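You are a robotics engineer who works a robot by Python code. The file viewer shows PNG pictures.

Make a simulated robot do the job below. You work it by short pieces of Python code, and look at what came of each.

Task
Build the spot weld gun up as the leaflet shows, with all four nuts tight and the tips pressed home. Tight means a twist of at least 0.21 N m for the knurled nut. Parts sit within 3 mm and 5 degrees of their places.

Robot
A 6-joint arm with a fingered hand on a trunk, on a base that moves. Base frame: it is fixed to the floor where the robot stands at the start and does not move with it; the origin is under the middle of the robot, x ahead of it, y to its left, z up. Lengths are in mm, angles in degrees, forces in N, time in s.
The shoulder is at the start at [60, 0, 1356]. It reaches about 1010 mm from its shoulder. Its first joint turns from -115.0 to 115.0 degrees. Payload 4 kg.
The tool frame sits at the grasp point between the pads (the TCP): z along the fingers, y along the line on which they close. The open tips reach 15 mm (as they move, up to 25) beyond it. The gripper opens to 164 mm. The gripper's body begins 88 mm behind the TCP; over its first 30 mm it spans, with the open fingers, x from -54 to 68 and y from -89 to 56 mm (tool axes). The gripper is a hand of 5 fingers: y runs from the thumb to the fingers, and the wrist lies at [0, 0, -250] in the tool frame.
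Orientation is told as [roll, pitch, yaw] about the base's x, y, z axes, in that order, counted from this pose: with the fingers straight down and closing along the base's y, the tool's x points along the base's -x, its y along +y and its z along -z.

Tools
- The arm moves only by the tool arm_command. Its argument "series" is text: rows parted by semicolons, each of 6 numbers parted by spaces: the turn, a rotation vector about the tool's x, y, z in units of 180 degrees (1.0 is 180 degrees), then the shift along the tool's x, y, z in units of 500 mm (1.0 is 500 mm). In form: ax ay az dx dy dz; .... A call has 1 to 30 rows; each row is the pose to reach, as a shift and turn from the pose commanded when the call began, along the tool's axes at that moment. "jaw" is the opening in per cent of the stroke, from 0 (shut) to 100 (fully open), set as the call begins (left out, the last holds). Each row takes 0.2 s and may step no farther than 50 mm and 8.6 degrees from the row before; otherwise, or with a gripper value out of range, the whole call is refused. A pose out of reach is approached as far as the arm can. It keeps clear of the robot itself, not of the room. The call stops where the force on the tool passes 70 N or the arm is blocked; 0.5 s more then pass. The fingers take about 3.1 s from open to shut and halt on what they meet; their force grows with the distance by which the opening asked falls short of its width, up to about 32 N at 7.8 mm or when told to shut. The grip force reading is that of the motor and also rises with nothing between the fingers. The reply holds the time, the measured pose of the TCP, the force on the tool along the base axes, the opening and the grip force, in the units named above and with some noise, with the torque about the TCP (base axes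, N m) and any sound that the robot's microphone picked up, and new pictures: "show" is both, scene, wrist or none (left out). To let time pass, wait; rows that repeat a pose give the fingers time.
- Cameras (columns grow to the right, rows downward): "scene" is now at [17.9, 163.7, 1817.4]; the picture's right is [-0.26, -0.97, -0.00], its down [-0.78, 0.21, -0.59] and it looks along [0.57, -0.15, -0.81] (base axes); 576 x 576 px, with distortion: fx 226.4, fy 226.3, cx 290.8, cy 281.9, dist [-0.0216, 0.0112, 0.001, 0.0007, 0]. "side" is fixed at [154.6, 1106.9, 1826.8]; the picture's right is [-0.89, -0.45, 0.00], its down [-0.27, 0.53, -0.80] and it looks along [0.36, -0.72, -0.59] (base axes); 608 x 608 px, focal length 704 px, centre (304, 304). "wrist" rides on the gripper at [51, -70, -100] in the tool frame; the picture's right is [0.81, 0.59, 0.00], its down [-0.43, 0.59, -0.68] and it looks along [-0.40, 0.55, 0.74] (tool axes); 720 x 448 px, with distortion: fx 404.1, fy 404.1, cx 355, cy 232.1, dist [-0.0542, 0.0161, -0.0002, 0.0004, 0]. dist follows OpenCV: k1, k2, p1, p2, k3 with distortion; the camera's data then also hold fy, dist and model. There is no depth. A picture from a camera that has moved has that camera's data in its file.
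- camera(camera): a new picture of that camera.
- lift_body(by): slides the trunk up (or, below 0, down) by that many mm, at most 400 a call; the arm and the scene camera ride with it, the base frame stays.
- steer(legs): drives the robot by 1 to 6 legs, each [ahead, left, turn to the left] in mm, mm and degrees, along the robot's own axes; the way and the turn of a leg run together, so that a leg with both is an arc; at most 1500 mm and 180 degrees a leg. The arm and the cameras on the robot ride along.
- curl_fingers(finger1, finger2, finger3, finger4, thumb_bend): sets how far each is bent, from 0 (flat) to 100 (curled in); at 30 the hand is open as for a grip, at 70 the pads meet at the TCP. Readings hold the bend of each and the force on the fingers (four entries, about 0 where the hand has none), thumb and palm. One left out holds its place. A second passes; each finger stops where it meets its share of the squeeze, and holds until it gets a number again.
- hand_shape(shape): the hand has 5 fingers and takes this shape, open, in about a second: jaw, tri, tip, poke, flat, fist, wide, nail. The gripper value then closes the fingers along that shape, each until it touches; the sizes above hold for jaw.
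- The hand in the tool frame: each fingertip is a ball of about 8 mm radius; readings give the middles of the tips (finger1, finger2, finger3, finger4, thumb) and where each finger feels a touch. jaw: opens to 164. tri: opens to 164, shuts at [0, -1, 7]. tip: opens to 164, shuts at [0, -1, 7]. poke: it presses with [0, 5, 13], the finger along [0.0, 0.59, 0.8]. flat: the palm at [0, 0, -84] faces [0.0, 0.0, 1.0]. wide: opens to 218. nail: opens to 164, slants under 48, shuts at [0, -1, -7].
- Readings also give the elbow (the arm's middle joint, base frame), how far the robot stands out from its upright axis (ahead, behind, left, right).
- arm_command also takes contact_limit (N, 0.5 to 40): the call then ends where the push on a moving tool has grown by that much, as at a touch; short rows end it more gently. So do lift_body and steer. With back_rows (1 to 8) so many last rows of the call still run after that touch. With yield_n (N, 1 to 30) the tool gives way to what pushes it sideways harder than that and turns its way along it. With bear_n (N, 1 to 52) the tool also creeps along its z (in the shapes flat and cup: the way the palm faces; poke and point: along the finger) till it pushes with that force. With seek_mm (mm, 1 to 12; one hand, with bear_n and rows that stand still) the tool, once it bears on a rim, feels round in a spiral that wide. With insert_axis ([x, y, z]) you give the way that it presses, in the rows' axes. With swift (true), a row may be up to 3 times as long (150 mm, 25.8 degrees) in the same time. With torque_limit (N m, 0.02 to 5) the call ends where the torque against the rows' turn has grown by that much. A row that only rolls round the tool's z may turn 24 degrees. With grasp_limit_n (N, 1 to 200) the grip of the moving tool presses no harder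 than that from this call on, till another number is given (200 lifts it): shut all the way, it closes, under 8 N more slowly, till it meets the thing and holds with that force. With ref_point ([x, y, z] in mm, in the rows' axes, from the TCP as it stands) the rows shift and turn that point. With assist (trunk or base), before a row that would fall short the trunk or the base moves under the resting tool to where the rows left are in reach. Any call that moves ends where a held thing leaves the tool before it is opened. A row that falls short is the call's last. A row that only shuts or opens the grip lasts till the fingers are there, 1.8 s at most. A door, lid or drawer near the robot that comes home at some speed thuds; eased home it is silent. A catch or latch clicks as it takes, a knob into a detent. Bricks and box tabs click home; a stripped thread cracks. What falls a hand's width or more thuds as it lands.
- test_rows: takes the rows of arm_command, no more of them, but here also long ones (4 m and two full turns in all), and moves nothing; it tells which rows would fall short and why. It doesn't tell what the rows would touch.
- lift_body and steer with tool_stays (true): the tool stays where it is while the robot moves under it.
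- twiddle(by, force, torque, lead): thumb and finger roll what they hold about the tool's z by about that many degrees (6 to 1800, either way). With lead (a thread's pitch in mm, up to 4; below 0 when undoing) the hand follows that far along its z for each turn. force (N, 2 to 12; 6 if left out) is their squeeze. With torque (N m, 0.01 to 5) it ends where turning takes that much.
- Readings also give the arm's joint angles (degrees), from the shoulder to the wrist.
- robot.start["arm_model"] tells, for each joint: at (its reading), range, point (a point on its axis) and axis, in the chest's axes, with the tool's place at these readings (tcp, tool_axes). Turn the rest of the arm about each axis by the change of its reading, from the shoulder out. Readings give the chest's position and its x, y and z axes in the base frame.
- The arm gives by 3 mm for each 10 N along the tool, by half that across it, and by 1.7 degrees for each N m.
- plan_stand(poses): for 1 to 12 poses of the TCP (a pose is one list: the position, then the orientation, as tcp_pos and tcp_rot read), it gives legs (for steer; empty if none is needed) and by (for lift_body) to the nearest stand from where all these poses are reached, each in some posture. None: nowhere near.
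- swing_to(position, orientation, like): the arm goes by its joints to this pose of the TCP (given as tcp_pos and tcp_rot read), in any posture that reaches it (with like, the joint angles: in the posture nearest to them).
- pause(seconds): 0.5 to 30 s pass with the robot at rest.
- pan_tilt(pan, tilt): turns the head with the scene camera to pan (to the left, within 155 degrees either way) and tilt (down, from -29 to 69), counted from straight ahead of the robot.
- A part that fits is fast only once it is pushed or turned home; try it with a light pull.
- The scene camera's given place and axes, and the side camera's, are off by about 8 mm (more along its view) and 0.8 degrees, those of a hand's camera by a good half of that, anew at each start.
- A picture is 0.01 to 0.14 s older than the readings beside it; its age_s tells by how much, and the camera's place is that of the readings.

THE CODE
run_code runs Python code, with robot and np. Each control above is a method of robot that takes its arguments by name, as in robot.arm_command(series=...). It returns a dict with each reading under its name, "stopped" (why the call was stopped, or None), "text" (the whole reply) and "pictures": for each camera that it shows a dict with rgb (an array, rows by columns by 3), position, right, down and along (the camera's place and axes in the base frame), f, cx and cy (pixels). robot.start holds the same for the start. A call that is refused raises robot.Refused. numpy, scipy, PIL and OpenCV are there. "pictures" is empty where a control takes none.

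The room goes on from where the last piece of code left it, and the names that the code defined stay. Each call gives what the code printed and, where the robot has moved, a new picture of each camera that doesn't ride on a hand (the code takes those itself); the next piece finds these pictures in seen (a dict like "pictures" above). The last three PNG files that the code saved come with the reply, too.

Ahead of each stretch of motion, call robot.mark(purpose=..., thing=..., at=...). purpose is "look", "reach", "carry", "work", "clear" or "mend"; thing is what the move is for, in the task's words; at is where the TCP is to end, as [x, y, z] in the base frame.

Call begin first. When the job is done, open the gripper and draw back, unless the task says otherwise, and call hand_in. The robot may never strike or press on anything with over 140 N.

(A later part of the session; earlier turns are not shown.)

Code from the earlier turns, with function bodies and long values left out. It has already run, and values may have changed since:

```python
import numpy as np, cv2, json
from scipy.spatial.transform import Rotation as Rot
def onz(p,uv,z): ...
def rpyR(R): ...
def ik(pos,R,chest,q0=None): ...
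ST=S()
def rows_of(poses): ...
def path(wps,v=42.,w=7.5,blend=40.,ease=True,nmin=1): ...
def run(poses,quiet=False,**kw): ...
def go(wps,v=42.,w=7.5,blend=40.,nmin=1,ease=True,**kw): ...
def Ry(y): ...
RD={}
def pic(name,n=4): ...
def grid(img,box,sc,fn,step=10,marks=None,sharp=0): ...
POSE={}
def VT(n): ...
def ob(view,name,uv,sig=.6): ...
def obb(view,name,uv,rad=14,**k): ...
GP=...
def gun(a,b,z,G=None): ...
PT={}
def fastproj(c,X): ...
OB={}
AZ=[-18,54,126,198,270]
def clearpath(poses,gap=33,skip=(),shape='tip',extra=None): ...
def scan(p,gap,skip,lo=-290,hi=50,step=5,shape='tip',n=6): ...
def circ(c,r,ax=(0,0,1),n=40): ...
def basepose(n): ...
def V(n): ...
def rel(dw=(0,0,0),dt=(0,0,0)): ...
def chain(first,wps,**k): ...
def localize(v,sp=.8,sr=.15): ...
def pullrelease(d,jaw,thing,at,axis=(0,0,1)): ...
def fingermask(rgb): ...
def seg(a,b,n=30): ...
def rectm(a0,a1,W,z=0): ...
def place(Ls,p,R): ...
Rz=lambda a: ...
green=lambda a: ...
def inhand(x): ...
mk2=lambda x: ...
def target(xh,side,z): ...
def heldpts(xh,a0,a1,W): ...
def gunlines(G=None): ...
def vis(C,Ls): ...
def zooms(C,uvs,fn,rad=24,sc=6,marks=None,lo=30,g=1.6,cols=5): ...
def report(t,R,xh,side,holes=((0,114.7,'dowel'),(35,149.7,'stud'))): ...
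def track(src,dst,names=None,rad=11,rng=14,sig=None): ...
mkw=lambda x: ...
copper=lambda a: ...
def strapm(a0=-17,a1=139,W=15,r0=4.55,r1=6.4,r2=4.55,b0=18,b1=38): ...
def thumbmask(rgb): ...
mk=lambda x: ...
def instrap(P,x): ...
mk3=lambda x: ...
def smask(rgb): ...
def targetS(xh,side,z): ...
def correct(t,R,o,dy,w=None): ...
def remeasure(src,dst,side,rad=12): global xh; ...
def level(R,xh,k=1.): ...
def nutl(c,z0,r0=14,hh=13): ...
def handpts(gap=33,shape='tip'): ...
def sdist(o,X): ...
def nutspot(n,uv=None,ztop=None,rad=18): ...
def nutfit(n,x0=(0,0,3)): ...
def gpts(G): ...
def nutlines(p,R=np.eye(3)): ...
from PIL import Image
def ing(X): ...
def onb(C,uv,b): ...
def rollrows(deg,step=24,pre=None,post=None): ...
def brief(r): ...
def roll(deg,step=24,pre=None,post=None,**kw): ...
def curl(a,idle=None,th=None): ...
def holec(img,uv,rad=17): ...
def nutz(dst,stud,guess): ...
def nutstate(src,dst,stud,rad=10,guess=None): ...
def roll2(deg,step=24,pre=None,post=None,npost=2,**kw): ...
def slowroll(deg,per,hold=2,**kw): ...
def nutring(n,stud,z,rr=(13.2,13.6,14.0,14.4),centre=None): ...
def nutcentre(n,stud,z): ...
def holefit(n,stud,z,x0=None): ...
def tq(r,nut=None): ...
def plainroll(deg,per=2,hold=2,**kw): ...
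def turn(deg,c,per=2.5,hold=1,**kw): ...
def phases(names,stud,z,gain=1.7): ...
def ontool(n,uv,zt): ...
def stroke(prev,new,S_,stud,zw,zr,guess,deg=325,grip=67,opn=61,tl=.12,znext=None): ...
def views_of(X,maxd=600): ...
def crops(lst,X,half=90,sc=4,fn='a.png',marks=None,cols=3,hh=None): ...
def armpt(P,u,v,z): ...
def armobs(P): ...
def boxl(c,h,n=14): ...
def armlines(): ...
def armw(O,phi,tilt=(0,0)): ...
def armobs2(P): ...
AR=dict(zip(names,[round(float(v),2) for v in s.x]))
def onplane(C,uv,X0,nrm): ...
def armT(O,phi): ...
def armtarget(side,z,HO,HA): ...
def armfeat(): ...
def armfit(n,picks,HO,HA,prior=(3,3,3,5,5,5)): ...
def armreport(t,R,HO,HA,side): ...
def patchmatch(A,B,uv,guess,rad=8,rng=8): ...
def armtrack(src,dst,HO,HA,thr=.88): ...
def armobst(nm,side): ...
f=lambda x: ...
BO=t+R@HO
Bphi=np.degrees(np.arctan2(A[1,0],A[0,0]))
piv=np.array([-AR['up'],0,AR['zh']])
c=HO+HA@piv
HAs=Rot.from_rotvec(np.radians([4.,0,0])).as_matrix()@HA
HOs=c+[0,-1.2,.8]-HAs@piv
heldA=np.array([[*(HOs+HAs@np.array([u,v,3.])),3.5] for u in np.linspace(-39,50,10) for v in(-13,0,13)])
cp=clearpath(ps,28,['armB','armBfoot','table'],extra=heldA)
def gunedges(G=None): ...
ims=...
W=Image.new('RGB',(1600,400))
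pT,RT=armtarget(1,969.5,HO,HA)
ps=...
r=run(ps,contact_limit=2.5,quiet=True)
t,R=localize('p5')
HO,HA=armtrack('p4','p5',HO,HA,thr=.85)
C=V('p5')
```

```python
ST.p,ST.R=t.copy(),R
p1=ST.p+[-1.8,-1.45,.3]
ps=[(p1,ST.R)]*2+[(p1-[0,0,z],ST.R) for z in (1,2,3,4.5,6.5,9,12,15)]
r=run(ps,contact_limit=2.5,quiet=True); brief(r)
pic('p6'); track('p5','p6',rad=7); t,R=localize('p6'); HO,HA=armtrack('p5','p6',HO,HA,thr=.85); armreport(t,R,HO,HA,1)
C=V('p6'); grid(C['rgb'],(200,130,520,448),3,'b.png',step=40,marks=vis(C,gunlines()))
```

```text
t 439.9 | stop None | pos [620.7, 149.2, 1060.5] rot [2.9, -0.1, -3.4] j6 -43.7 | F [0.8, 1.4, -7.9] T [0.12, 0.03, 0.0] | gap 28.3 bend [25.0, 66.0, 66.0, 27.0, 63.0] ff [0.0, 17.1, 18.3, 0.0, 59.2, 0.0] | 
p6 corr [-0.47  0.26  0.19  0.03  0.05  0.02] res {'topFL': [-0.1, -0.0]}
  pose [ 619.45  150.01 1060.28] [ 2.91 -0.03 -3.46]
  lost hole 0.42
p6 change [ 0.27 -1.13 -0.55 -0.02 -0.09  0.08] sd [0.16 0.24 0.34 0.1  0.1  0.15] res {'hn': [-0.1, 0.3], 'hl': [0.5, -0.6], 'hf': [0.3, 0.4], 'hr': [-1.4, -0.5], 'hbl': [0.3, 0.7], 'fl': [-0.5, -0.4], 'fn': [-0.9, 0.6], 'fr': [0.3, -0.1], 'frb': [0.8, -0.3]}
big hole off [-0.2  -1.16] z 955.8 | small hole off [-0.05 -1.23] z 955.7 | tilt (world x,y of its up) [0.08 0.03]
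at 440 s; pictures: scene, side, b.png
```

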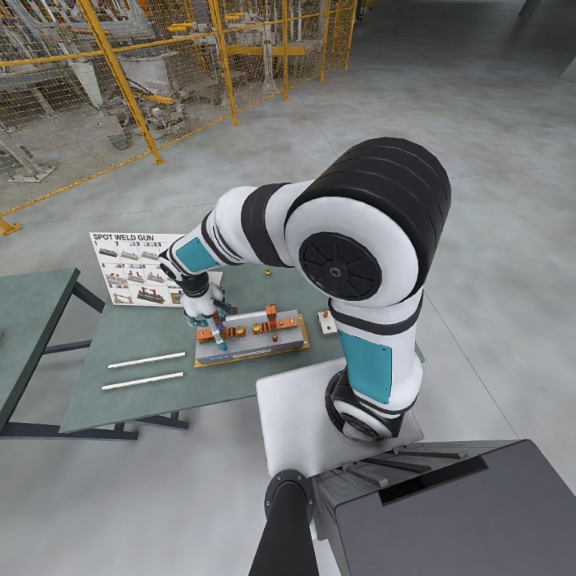

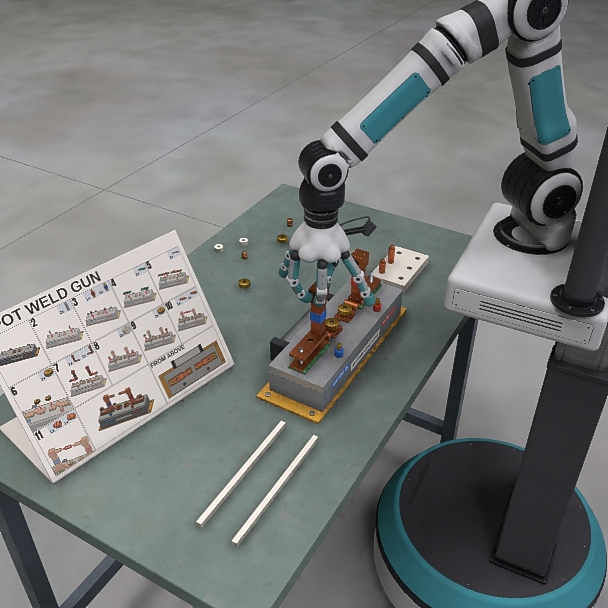

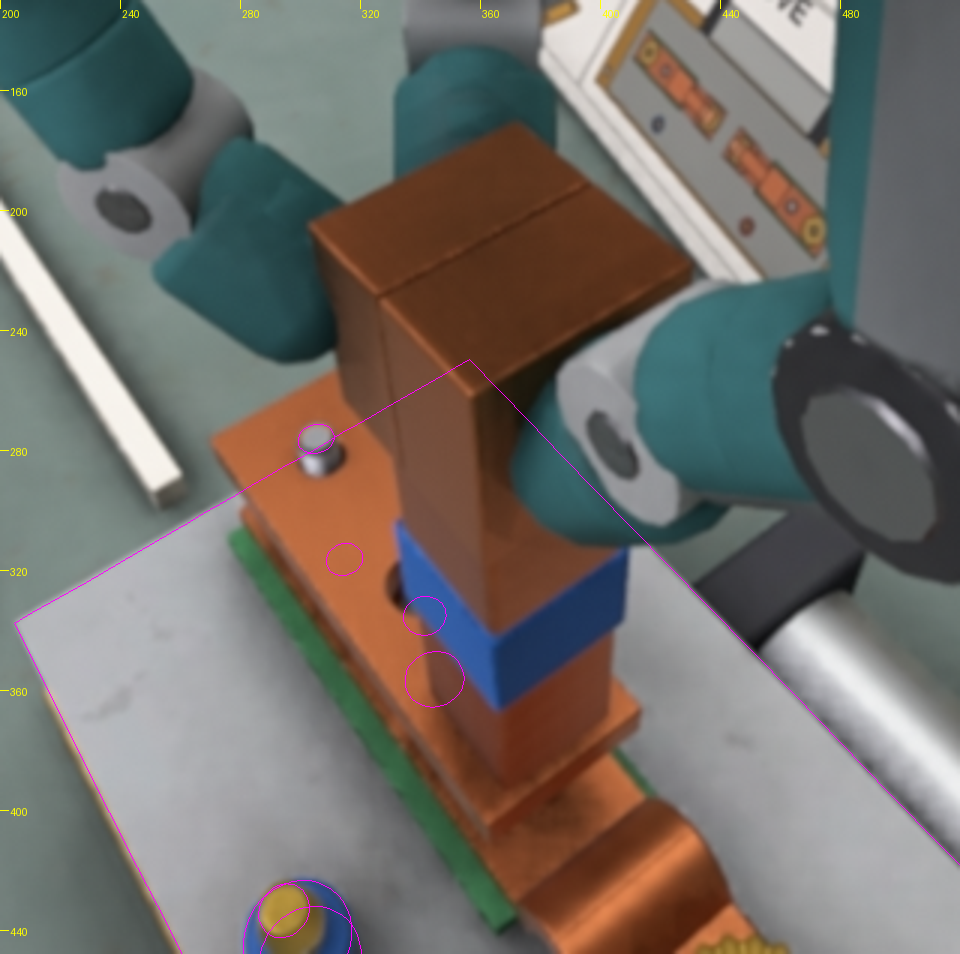

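```python
ST.p=t.copy(); p1=ST.p+[.1,.9,-2]
ps=[(p1,ST.R)]+[(p1-[0,0,z],ST.R) for z in (2.5,5,8,11.5,15,17.5,19.5,20.7,21.4,21.4)]
r=run(ps,contact_limit=16,quiet=True); brief(r)
pic('p7'); track('p6','p7',rad=7); C=V('p7'); obb('p7','fitBluetop',fastproj(C,PT['fitBluetop'][None])[0],12,dark=False,ch=[1,1,-1.]); t,R=localize('p7'); HO,HA=armtrack('p6','p7',HO,HA,thr=.8); armreport(t,R,HO,HA,1)
C=V('p7'); grid(C['rgb'],(260,240,460,448),5,'b.png',step=20,sharp=1)
```

```text
t 442.2 | stop None | pos [620.6, 150.2, 1040.4] rot [2.8, -0.1, -3.5] j6 -43.6 | F [-0.8, -1.3, 3.7] T [0.04, 0.02, -0.01] | gap 28.6 bend [25.0, 66.0, 66.0, 27.0, 62.0] ff [0.0, 17.0, 18.7, 0.0, 71.5, 0.0] | 
p7 fitBluetop [287.71 419.91] [15.4 18.3] [ 2.28 -0.46]
p7 corr [-0.8   0.6  -0.3  -0.05  0.02 -0.  ] res {'topFL': [0.1, 0.2], 'fitBluetop': [-0.1, -0.1]}
  pose [ 619.3   151.08 1039.79] [ 2.74 -0.17 -3.48]
  lost frb 0.68
p7 change [-0.25  0.23  0.28 -0.1  -0.11  0.17] sd [0.17 0.25 0.35 0.12 0.1  0.16] res {'hn': [-0.5, 0.1], 'hl': [0.5, 0.0], 'hf': [-0.1, 0.3], 'hr': [1.6, 0.3], 'hbl': [-3.3, -4.6], 'fl': [0.2, 1.5], 'fn': [-0.0, 0.0], 'fr': [0.1, -0.6]}
big hole off [ 0.43 -0.01] z 935.0 | small hole off [ 0.7  -0.08] z 934.9 | tilt (world x,y of its up) [-0.16  0.1 ]
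at 442 s; pictures: scene, side, b.png
```

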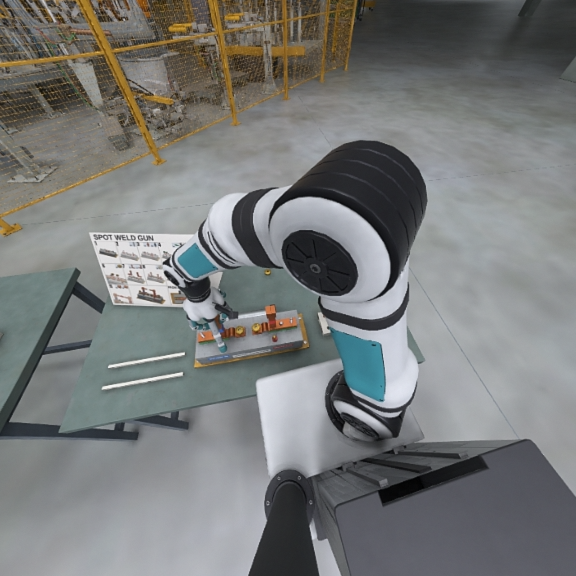

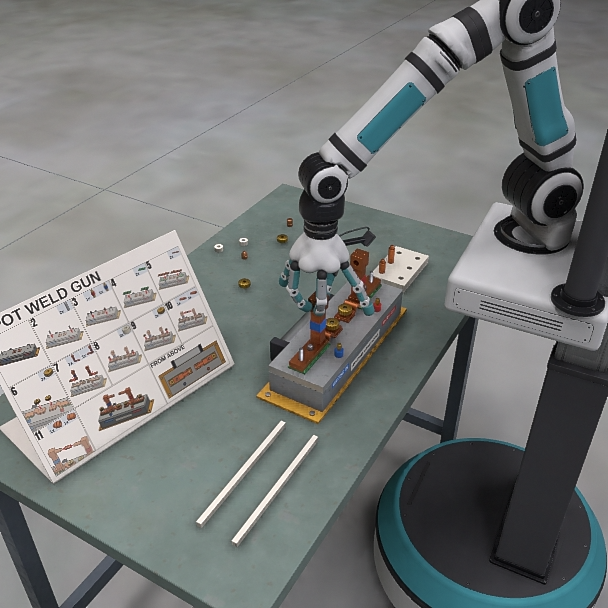

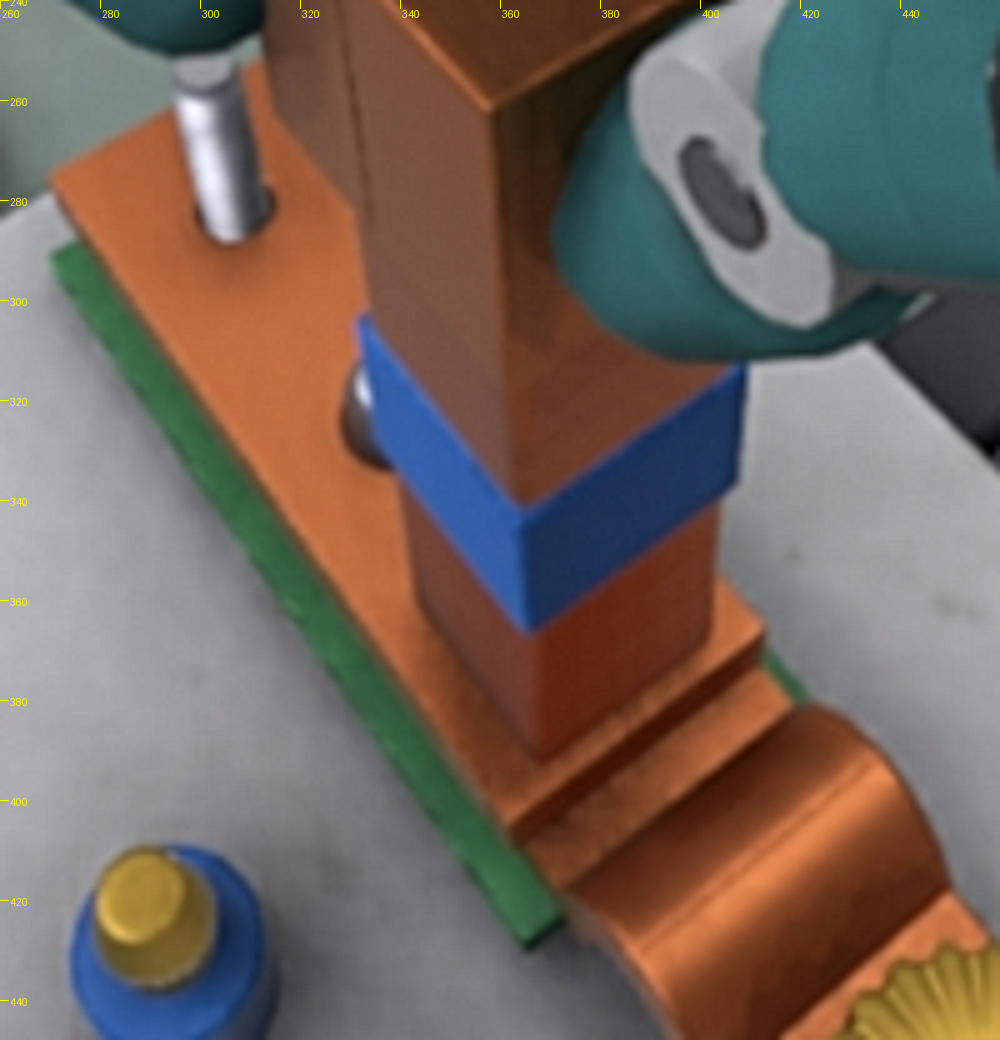

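```python
armobst('aL',1); OB.pop('armB',None); OB.pop('armBfoot',None)
def fingerpt(n,uv,az,off):
    C=VT(n); e=np.array([np.cos(np.radians(az)),np.sin(np.radians(az)),0]); nr=np.array([-e[1],e[0],0]); sgn=np.sign(C['position']@nr)
    X=onplane(C,uv,nr*sgn*off,nr); return round(X@e,1),round(X[2],1)
print('f2 m12',[fingerpt('m12',uv,54,7.5) for uv in[(224,194),(156,106)]],'tip',RD['m12']['fingertips'][1])
print('th m12',[fingerpt('m12',uv,270,9) for uv in[(415,291),(505,295)]])
print('f1 m12 (bend16)',[fingerpt('m12',uv,-18,8) for uv in[(12,365)]],'f1 bend27',[fingerpt('m5',uv,-18,8) for uv in[(73,353)]])
print('f4 bend18',[fingerpt('k13',uv,198,8) for uv in[(636,126),(643,47)]])
H,nm=handpts(36); C=VT('m12'); L=[]
for p,n_ in zip(H,nm):
    if n_ in('f2','f3','th'):
        d=p[:3]-C['position']; d/=np.linalg.norm(d); a=np.cross(d,[0,0,1.]); a/=np.linalg.norm(a); b=np.cross(d,a); th=np.linspace(0,2*np.pi,25)
        L.append(p[:3]+p[3]*(np.cos(th)[:,None]*a+np.sin(th)[:,None]*b))
grid(C['rgb'],(0,0,720,448),2,'a.png',step=40,marks=vis(C,L[::2]))
print(views_of(PT['bush1'],450)[:8],views_of(PT['bush2'],450)[:8])
```

```text
f2 m12 [(np.float64(43.4), np.float64(-6.5)), (np.float64(56.5), np.float64(-37.6))] tip [14.8, 22.1, 6.7]
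th m12 [(np.float64(38.0), np.float64(-13.8)), (np.float64(58.5), np.float64(-38.5))]
f1 m12 (bend16) [(np.float64(80.8), np.float64(-51.2))] f1 bend27 [(np.float64(75.8), np.float64(-45.8))]
f4 bend18 [(np.float64(97.0), np.float64(-21.4)), (np.float64(81.7), np.float64(-50.8))]
[(176, 'p2', [626.0, 417.0], False), (176, 'p3', [627.0, 418.0], False), (331, 'h3', [309.0, -6.0], False), (337, 'h1', [307.0, 5.0], False)] [(292, 'h3', [353.0, 21.0], False), (298, 'h1', [351.0, 33.0], False), (366, 'c3', [27.0, 6.0], False), (367, 'c2', [26.0, 6.0], True), (398, 'c1', [52.0, 56.0], True), (426, 'd1', [599.0, 28.0], True), (437, 'e5', [63.0, 31.0], False), (449, 'm15', [65.0, 33.0], False)]
at 442 s; pictures: a.png
```

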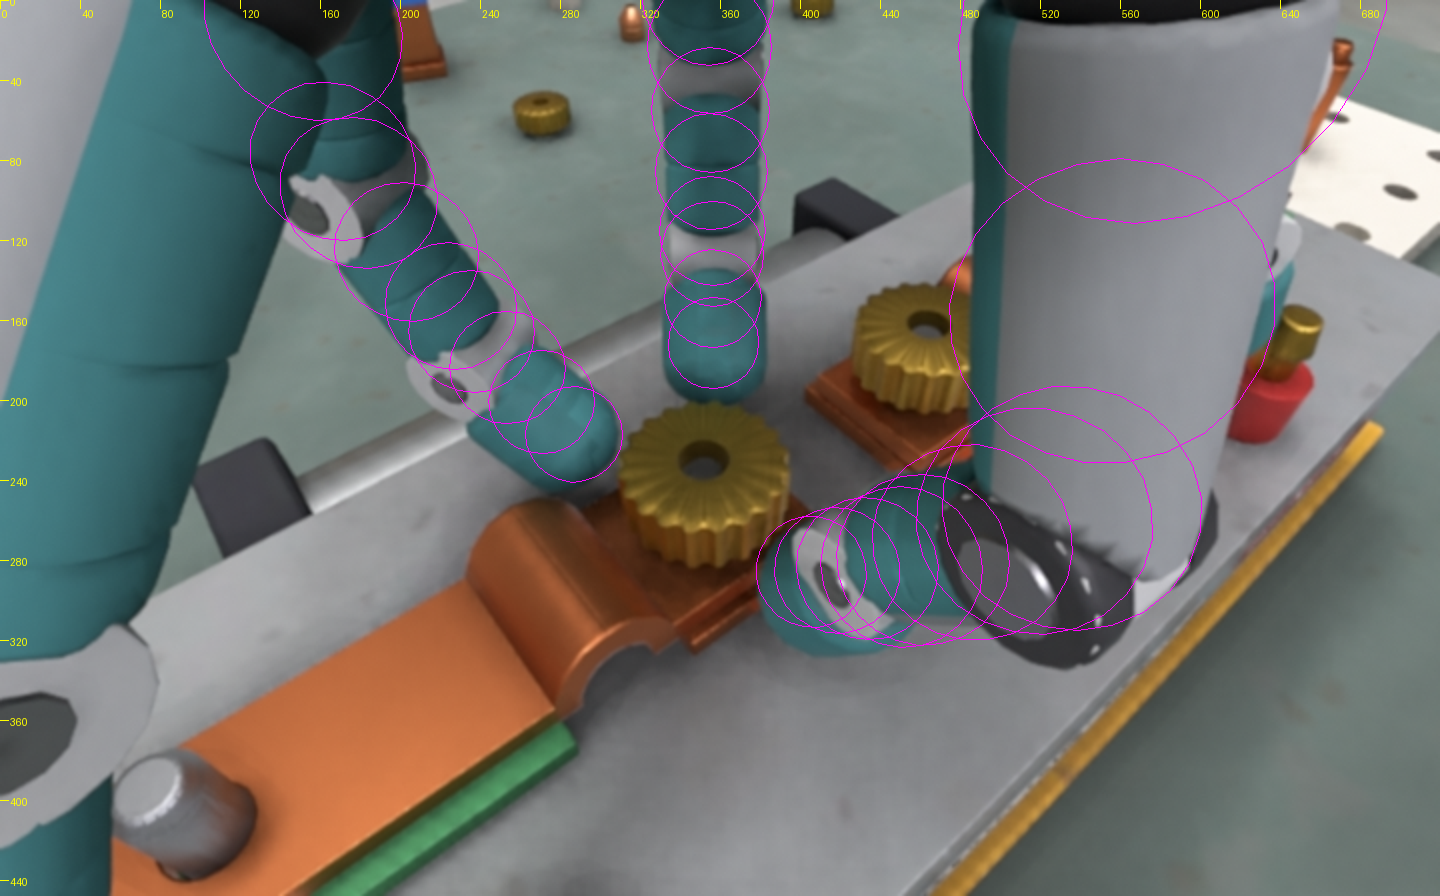

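```python
def fingerchain(i,r,shape='tip'):
    k=(r-24)/66
    if i==4: return [(45,-100),(58+13*k,-39-8*k),(37+45*k,-13-2*k),(r,7)],[12,12,10,9]
    return [(45,-100),(56+15*k,-39-8*k),(41+41*k,-8-7*k),(r,7)],[11,10,10,9.3]
IDLE={0:[(45,-100),(86,-58),(105,-33),(119,-11)],18:[(45,-100),(81.5,-51),(97,-21),(105,-1.5)],27:[(45,-100),(76,-46),(88,-15),(94,5)]}
HAND=dict(idle=(0,27),tuck=None)
def handpts(gap=33,shape='tip'):
    P=[];names=[]; r=max(8,gap/2+8)
    def ch(az,js,rs,nm):
        e=np.array([np.cos(np.radians(az)),np.sin(np.radians(az))])
        for (a,b,ra,rb) in zip(js[:-1],js[1:],rs[:-1],rs[1:]):
            for t in np.linspace(0,1,8):
                q=np.array(a)*(1-t)+np.array(b)*t; P.append([*(e*q[0]),q[1],ra*(1-t)+rb*t]); names.append(nm)
    for i,az in enumerate(AZ):
        nm='f%d'%(i+1) if i<4 else 'th'
        if i in(0,3) and shape=='tip':
            for b in HAND['idle']: ch(az,IDLE[b],[11,10,10,9.3],nm)
        elif i in(0,3) and shape=='tuck': ch(az,HAND['tuck'],[11,10,10,9.3],nm)
        else: ch(az,*fingerchain(i,r),nm)
    for a in np.arange(0,6.28,.3): P.append([36*np.cos(a),36*np.sin(a),-107,19]); names.append('palm')
    for q in [(0,0,-125,41),(0,0,-135,50),(0,0,-180,42),(0,0,-215,45),(0,0,-250,52),(55,-76,-108,21),(40,-55,-135,15)]: P.append(list(q)); names.append('cam' if q[0] else 'body')
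    return np.array(P,float),names
C=V('p2'); grid(C['rgb'],(570,370,690,448),8,'a.png',step=10,sharp=1)
crops(['h1','c1'],PT['bush2'],half=70,hh=35,sc=6,fn='b.png')
```

```text
at 442 s; pictures: a.png, b.png
```

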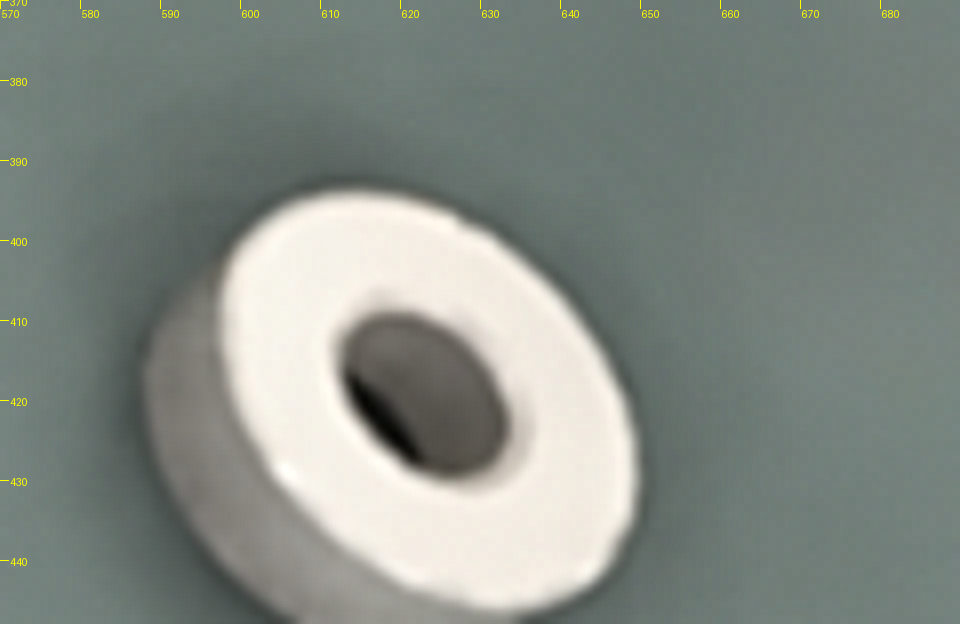

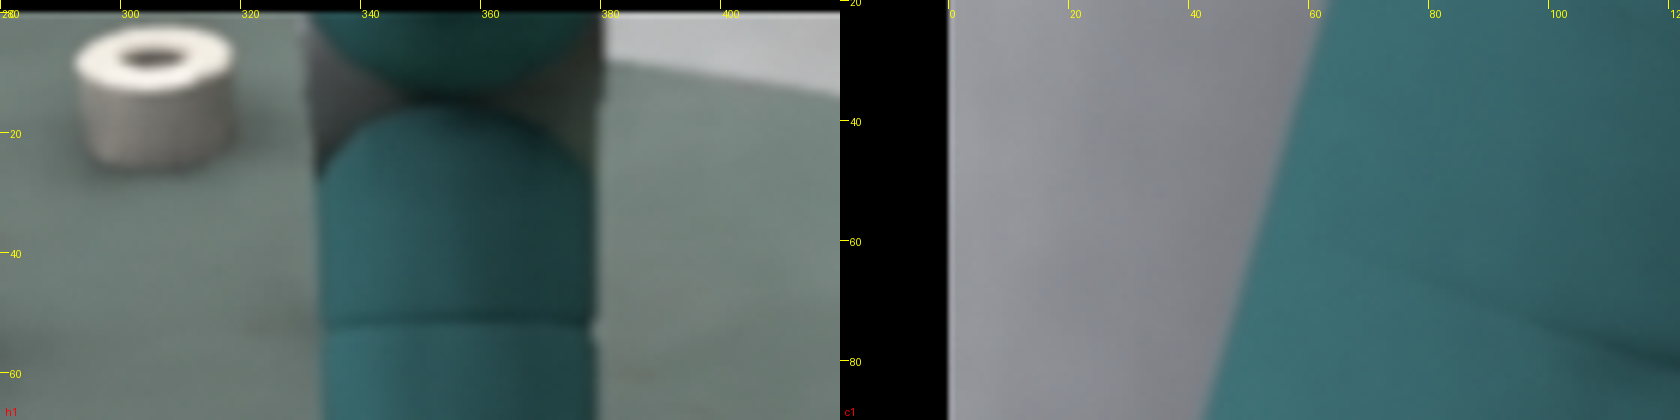

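```python
C=V('p2')
for z in (860.6,861.6,862.6):
    c=onz(C,(623,419.4),z); print(z,c.round(1),[np.linalg.norm(onz(C,uv,z)-c).round(1) for uv in[(597.2,409),(614,393.5),(650,429),(633,446.4),(604,430),(640,407)]],[np.linalg.norm(onz(C,uv,z)-c).round(1) for uv in[(612.4,415),(620,408.8),(633.8,423),(626,430)]],[np.linalg.norm((onz(C,uv,850.6)-c)[:2]).round(1) for uv in[(588,418),(592,433),(600,443)]])
C=V('h1'); print(onz(C,(305.5,7.6),861.6))
B1=PT['bush1']; B2=PT['bush2']
for nm,B in(('bush1',B1),('bush2',B2)):
    print(nm); scan([B[0],B[1],866.5],34,[nm,'table'],lo=-262,hi=80,n=8)
for nm,side in(('studL',1),('studR',-1)):
    for z in (33,40):
        print(nm,z); scan(gun(side*149.8,0,z),20,[nm,'aLfoot','aRfoot','strapL','strapR','plateL','plateR'],lo=-262,hi=100,step=2,n=5)
```

```text
860.6 [1053.3 -163.3  860.6] [np.float64(11.1), np.float64(11.4), np.float64(11.3), np.float64(11.0), np.float64(11.2), np.float64(11.4)] [np.float64(4.5), np.float64(4.6), np.float64(4.6), np.float64(4.4)] [np.float64(11.2), np.float64(11.4), np.float64(11.4)]
861.6 [1052.7 -162.9  861.6] [np.float64(11.1), np.float64(11.4), np.float64(11.2), np.float64(10.9), np.float64(11.1), np.float64(11.3)] [np.float64(4.5), np.float64(4.6), np.float64(4.5), np.float64(4.4)] [np.float64(10.7), np.float64(10.7), np.float64(10.7)]
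862.6 [1052.2 -162.5  862.6] [np.float64(11.0), np.float64(11.3), np.float64(11.2), np.float64(10.9), np.float64(11.0), np.float64(11.3)] [np.float64(4.5), np.float64(4.5), np.float64(4.5), np.float64(4.4)] [np.float64(10.3), np.float64(10.1), np.float64(10.1)]
[1048.27 -165.38  861.6 ]
bush1
    -67 [(24.6, 'tip1', 'th'), (26.1, 'bush2', 'th')]
    8 [(23.0, 'tip1', 'f1'), (25.2, 'bush2', 'f1')]
    -212 [(22.8, 'tip1', 'f3'), (23.0, 'bush2', 'f3')]
    78 [(21.9, 'bush2', 'f2'), (24.0, 'tip1', 'f2')]
    -137 [(21.7, 'tip1', 'f4'), (26.3, 'bush2', 'f4')]
    -262 [(13.3, 'bush2', 'f2'), (24.8, 'tip1', 'f3')]
bush2
    -252 [(27.0, 'tip1', 'f3'), (28.5, 'bush1', 'th')]
    -182 [(24.6, 'tip1', 'th'), (26.8, 'bush1', 'th')]
    -37 [(22.6, 'tip1', 'f2'), (24.2, 'bush1', 'f2')]
    -102 [(20.3, 'tip2', 'f4'), (22.0, 'bush1', 'f2')]
    38 [(18.7, 'nutD', 'f1'), (20.5, 'tip1', 'f3')]
    78 [(6.2, 'bush1', 'f4'), (8.7, 'tip1', 'f3')]
studL 33
    -178 [(1.8, 'aLhead', 'palm'), (3.8, 'dowL', 'f3')]
    -42 [(1.8, 'aLhead', 'palm'), (7.8, 'dowL', 'th')]
    -250 [(1.7, 'aLhead', 'palm'), (3.8, 'dowL', 'f2')]
    -182 [(1.7, 'aLhead', 'palm'), (5.5, 'dowL', 'f3')]
    -38 [(1.7, 'aLhead', 'palm'), (6.4, 'dowL', 'th')]
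studL 40
    -256 [(7.1, 'aLhead', 'f1'), (8.5, 'dowL', 'f2')]
    -184 [(6.1, 'aLhead', 'f2'), (7.6, 'dowL', 'f2')]
    -40 [(6.0, 'aLhead', 'th'), (9.1, 'dowL', 'th')]
    100 [(3.6, 'aLhead', 'f1'), (9.8, 'dowL', 'f2')]
    -116 [(2.5, 'fitBg2', 'f4'), (2.8, 'aLhead', 'f3')]
studR 33
    2 [(1.8, 'aRhead', 'palm'), (3.3, 'dowR', 'f3')]
    70 [(1.8, 'aRhead', 'palm'), (6.5, 'dowR', 'f3')]
    -2 [(1.7, 'aRhead', 'palm'), (5.0, 'dowR', 'f3')]
    -150 [(1.6, 'aRhead', 'cam'), (5.9, 'dowR', 'th')]
    -148 [(1.6, 'aRhead', 'palm'), (6.6, 'dowR', 'th')]
studR 40
    70 [(6.6, 'aRhead', 'f4'), (8.7, 'dowR', 'f3')]
    -146 [(6.5, 'aRhead', 'th'), (9.3, 'dowR', 'th')]
    -4 [(6.1, 'aRhead', 'f2'), (8.1, 'dowR', 'f2')]
    -70 [(2.3, 'aRhead', 'f2'), (2.7, 'fitRg2', 'f1')]
    -224 [(2.0, 'fitRg2', 'f4'), (3.6, 'aRhead', 'f4')]
at 442 s; pictures: none, as the robot has not moved
```

```python
ST.p=POSE['p7'][0]-[0,0,1.]; p0=ST.p.copy(); R0=ST.R
first=[(p0+[0,0,.7],R0),(p0+[0,0,1],R0),(p0+[0,0,6],R0),(p0+[0,0,22],R0)]
B2=np.array([1014,-220.1,860.6]); R1=Ry(-37); pH=B2+[0,0,34]
ps=chain(first,[(p0+[10,-6,48],Ry(-5)),(np.array([790,-10,1060.]),Ry(-20)),(pH+[-25,18,40],R1),(pH,R1)],v=44,w=8,blend=50)
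cp=clearpath(ps[2:],46,[]); print(len(ps),cp)
robot.mark(purpose='reach',thing='white bush',at=[B2[0],B2[1],866.])
if cp[0][0]>1.5:
    r=run(ps,jaw=28,grasp_limit_n=6,quiet=True); brief(r); pic('q1'); C=V('q1')
    grid(C['rgb'],(0,0,720,448),2,'a.png',step=40,marks=vis(C,[circ(B2,11.2),circ(B2,4.5),circ(B2-[0,0,10],11.2)]))
```

```text
19 [(0.5, 'aLhead', 'th', 0), (10.0, 'aLpost', 'th', 0), (24.0, 'bush2', 'f2', 16), (27.8, 'table', 'f2', 16), (28.5, 'tip1', 'f2', 16)]
at 442 s; pictures: none, as the robot has not moved
```

```python
first=[(p0+[0,0,.7],R0),(p0+[0,-1.5,1],R0),(p0+[0,-3,6],R0),(p0+[0,-3,22],R0)]
ps=chain(first,[(p0+[10,-8,48],Ry(-5)),(np.array([790,-10,1060.]),Ry(-20)),(pH+[-25,18,40],R1),(pH,R1)],v=44,w=8,blend=50)
sp=ST.p; ST.p=first[1][0]; cp=clearpath(ps[2:],50,[]); ST.p=sp; print(len(ps),cp)
if cp[0][0]>1.5:
    r=run(ps,jaw=30.5,grasp_limit_n=6,quiet=True); brief(r); pic('q1'); C=V('q1')
    grid(C['rgb'],(0,0,720,448),2,'a.png',step=40,marks=vis(C,[circ(B2,11.2),circ(B2,4.5),circ(B2-[0,0,10],11.2)]))
```

```text
19 [(4.4, 'aLhead', 'th', 0), (13.3, 'aLpost', 'th', 0), (25.2, 'bush2', 'f2', 16), (27.6, 'tip1', 'f2', 16), (27.8, 'table', 'f2', 16)]
t 449.1 | stop None | pos [1019.6, -219.2, 894.9] rot [-0.1, -0.4, -36.7] j6 -57.0 | F [0.3, -0.1, -0.2] T [0.01, 0.0, -0.03] | gap 49.5 bend [9.0, 58.0, 58.0, 0.0, 58.0] ff [0.0, 0.1, 0.0, 0.0, 0.0, 0.0] |
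at 449 s; pictures: scene, side, a.png
```

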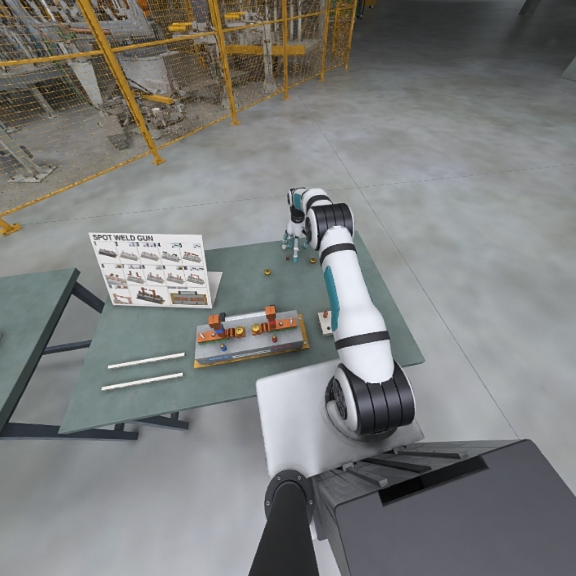

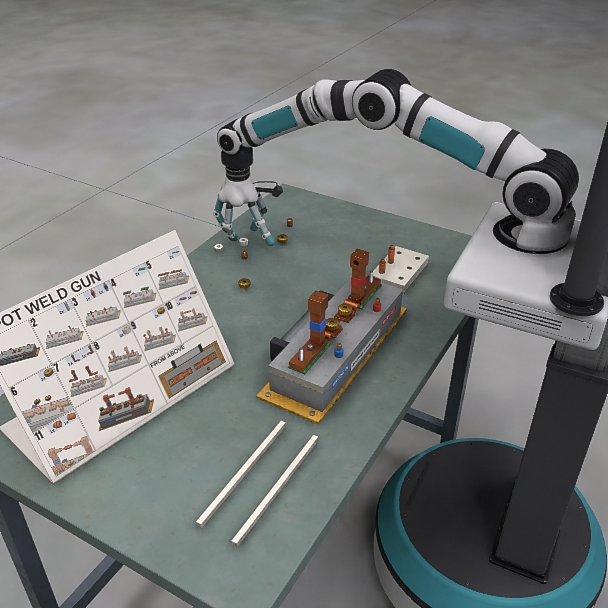

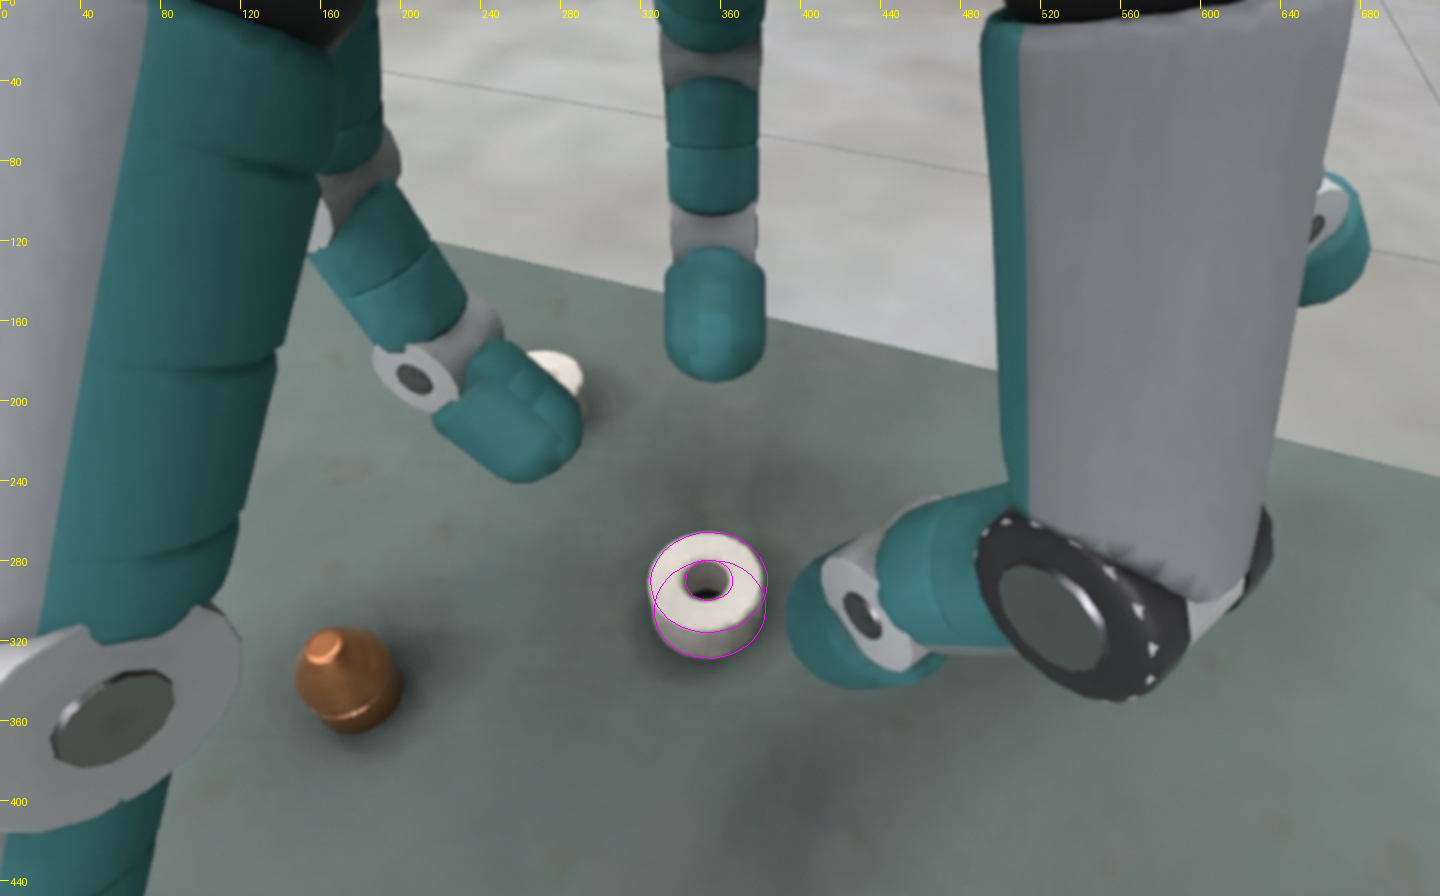

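```python
X,t,R=nutspot('q1',(353,290),860.6,rad=17)
ST.p,ST.R=t.copy(),R
r=go([(np.array([X[0],X[1],879.]),R1),(np.array([X[0],X[1],866.6]),R1)],v=9,w=4,blend=10,quiet=True,jaw=22); brief(r)
pic('q2'); X2,t,R=nutspot('q2',fastproj(V('q2'),X[None])[0],860.6,rad=19)
grid(V('q2')['rgb'],(0,130,500,380),3,'a.png',step=20,marks=vis(V('q2'),[circ(X2,11.2),circ(X2,4.5),circ(X2-[0,0,10],11.2)]))
```

```text
q1 hole px [352.61 290.5 ] (20.224628448486328, 23.461631774902344) world [1013.57 -219.44  860.6 ] tool [ 4.87 -3.37 33.98]
t 450.6 | stop None | pos [1010.4, -218.6, 865.6] rot [0.1, 0.3, -37.1] j6 -56.9 | F [0.3, 0.9, 2.3] T [0.0, -0.01, 0.0] | gap 34.9 bend [9.0, 61.0, 61.0, 0.0, 61.0] ff [0.1, 0.2, 1.0, 0.0, 1.0, 0.1] | 
q2 hole px [363.81 225.24] (19.35531997680664, 26.626238505045574) world [1012.95 -220.43  860.6 ] tool [-3.57  0.54  5.42]
at 451 s; pictures: scene, side, a.png
```

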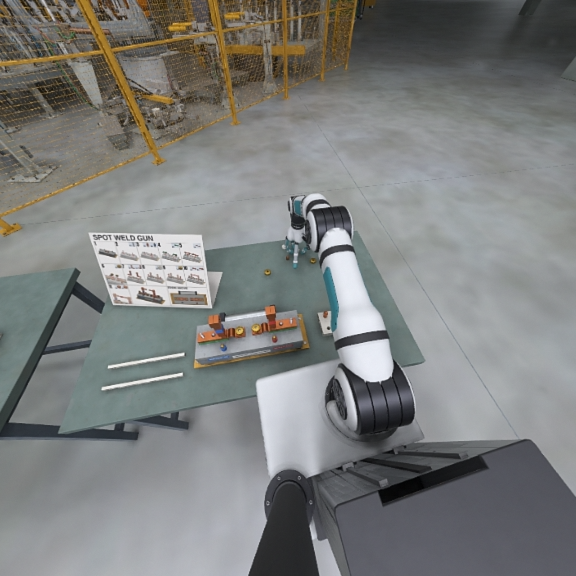

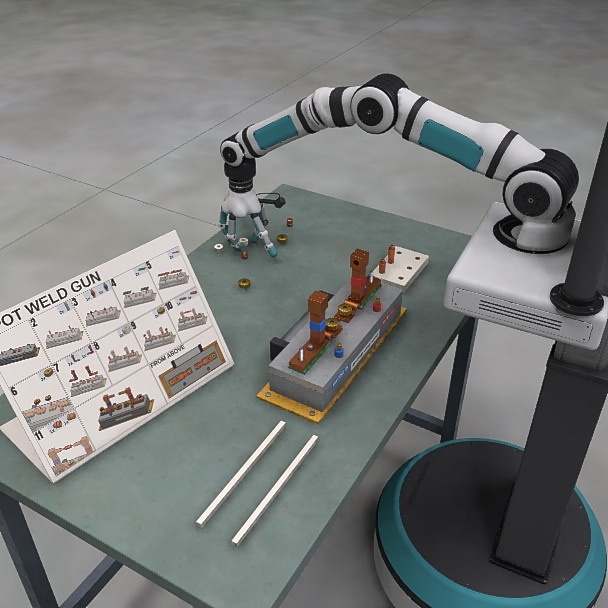

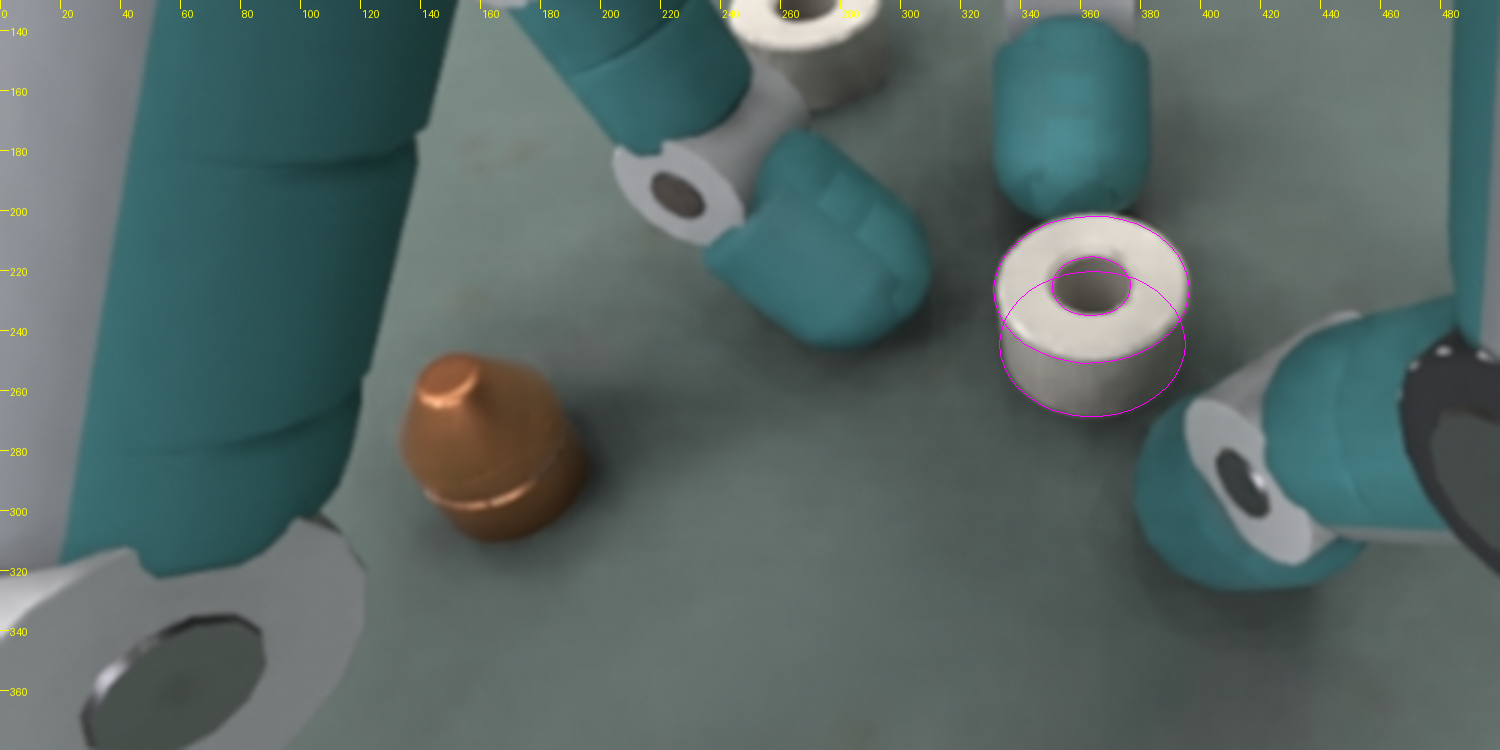

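```python
r=run([(rel(dt=(-3.0,.6,0)),ST.R)]*6,jaw=0,grasp_limit_n=6,quiet=True); brief(r); print(r['fingertips'],r.get('touch'))
pic('q3'); X3,t,R=nutspot('q3',(358,229),860.6,rad=19)
grid(V('q3')['rgb'],(240,130,480,350),4,'a.png',step=20,marks=vis(V('q3'),[circ(X3,11.2),circ(X3,4.5),circ(X3-[0,0,10],11.2)]))
```

```text
t 452.3 | stop None | pos [1012.7, -219.9, 864.9] rot [0.2, 0.3, -37.1] j6 -57.1 | F [0.18, 0.28, 3.08] T [0.04, -0.06, -0.02] | gap 15.6 bend [15.0, 66.0, 66.0, 17.0, 66.0] ff [0.0, 5.3, 5.7, 0.0, 6.6, 0.1] | 
[[102.3, -33.0, -2.3], [10.4, 12.6, 7.1], [-10.2, 13.3, 6.5], [-99.5, -31.9, 0.6], [-0.1, -15.3, 6.7]] [None, [5.4, 10.5, 8.7], [-7.2, 10.2, 9.1], None, [-0.3, -9.8, 7.0]]
q3 hole px [356.12 231.17] (19.761886596679688, 26.8369623819987) world [1011.66 -220.31  860.6 ] tool [ 0.54 -0.71  4.53]
at 452 s; pictures: scene, side, a.png
```

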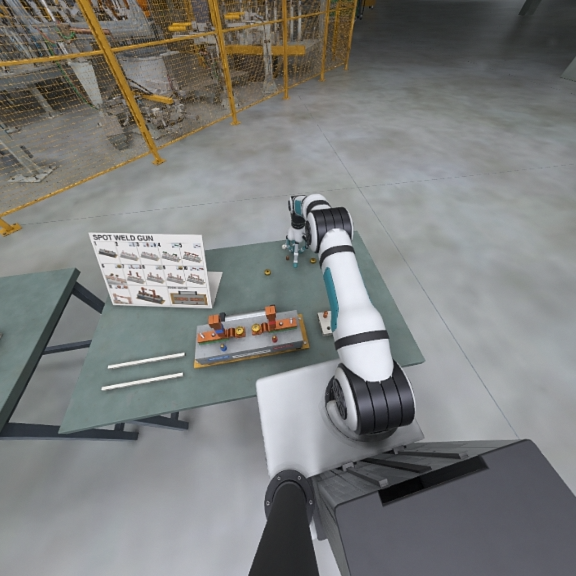

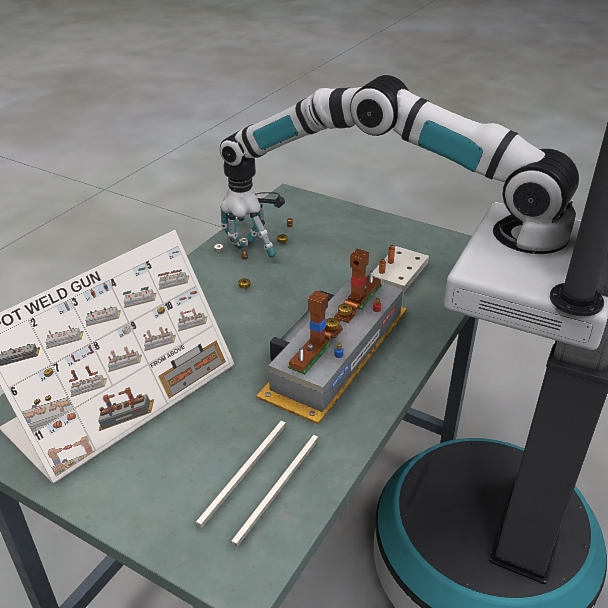

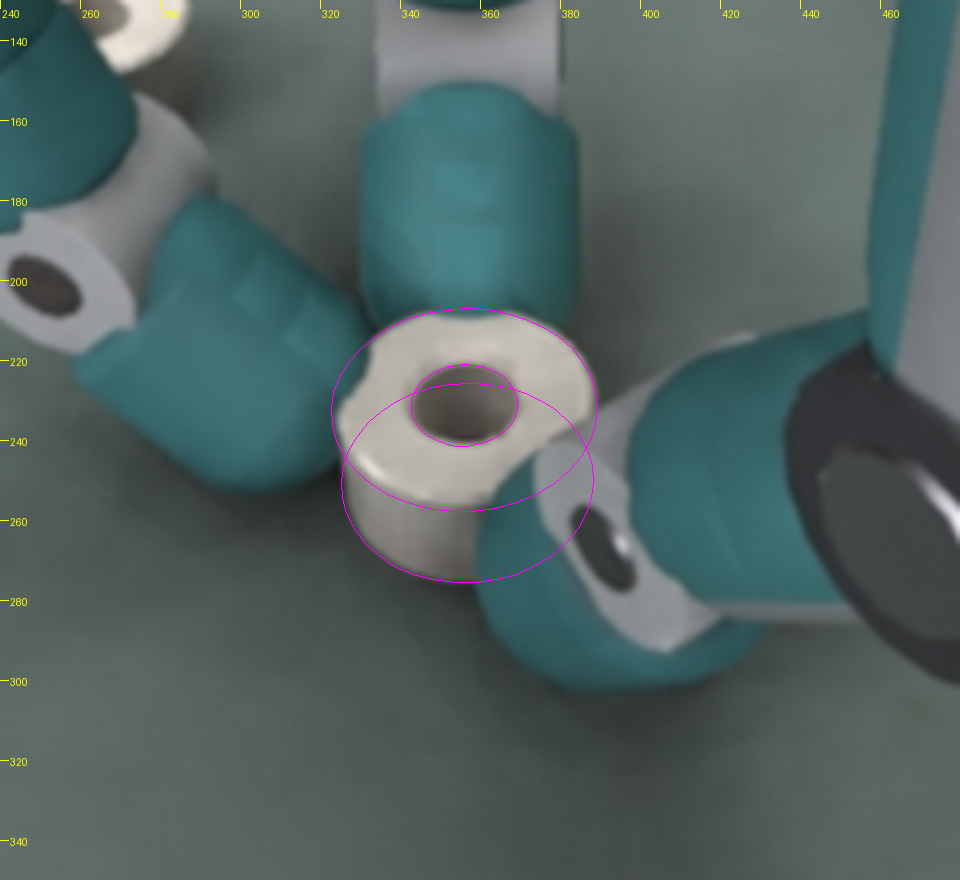

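```python
OB.pop('bush2',None)
cB=R.T@(X3-t); cB=np.array([.3,-.4,4.8]); SR=PT['studR']; R1=Ry(GP['yaw'])
pT=np.array([SR[0],SR[1],0])-R1@np.array([cB[0],cB[1],0]); pT[2]=985.8
ST.p,ST.R=t.copy(),R
heldB=np.array([[7*np.cos(a),7*np.sin(a),10.5,4.5] for a in np.arange(0,6.28,.5)])
first=[(ST.p+[0,0,4],ST.R),(ST.p+[0,0,16],ST.R)]
ps=chain(first,[(ST.p+[-15,4,60],Ry(-35)),(np.array([720,-150,1000.]),Ry(-6)),(pT+[10,-26,8],R1),(pT+[1,-8,1],R1),(pT,R1)],v=42,blend=30)
def check(ps,gap,skip,extra=None,shape='tip'):
    cp=clearpath(ps,gap,skip,shape,extra=extra); ch=np.array(ST.r['chest position']); q=np.array(ST.r['joint angles']); Q=[]; ok_=True
    for p,R in ps: q,ok=ik(p,R,ch,q); Q.append(q); ok_&=ok
    Q=np.array(Q); print(len(ps),'rows',cp,'| ik',ok_,'min',Q.min(0).round(),'max',Q.max(0).round()); return cp[0][0],ok_
print(check(ps,16,['table'],heldB)); print(robot.test_rows(series=rows_of(ps))['text'])
```

```text
15 rows [(3.2, 'studR', 'held', 14), (7.1, 'aRhead', 'f2', 14), (11.7, 'aRpost', 'f2', 14), (22.8, 'tip1', 'f2', 0), (24.1, 'dowR', 'f2', 14)] | ik True min [-15.   3.   0.  53.   0.  33. -81.] max [  4.  69.   0. 144.   0.  59. -57.]
(3.2, True)
every row is in reach
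fingertips at the last pose, as now bent (base frame): [[502.0, -117.0, 987.0], [597.0, -77.0, 978.0], [617.0, -78.0, 978.0], [703.0, -128.0, 984.0], [605.0, -106.0, 978.0]]
at 452 s; pictures: scene, side
```

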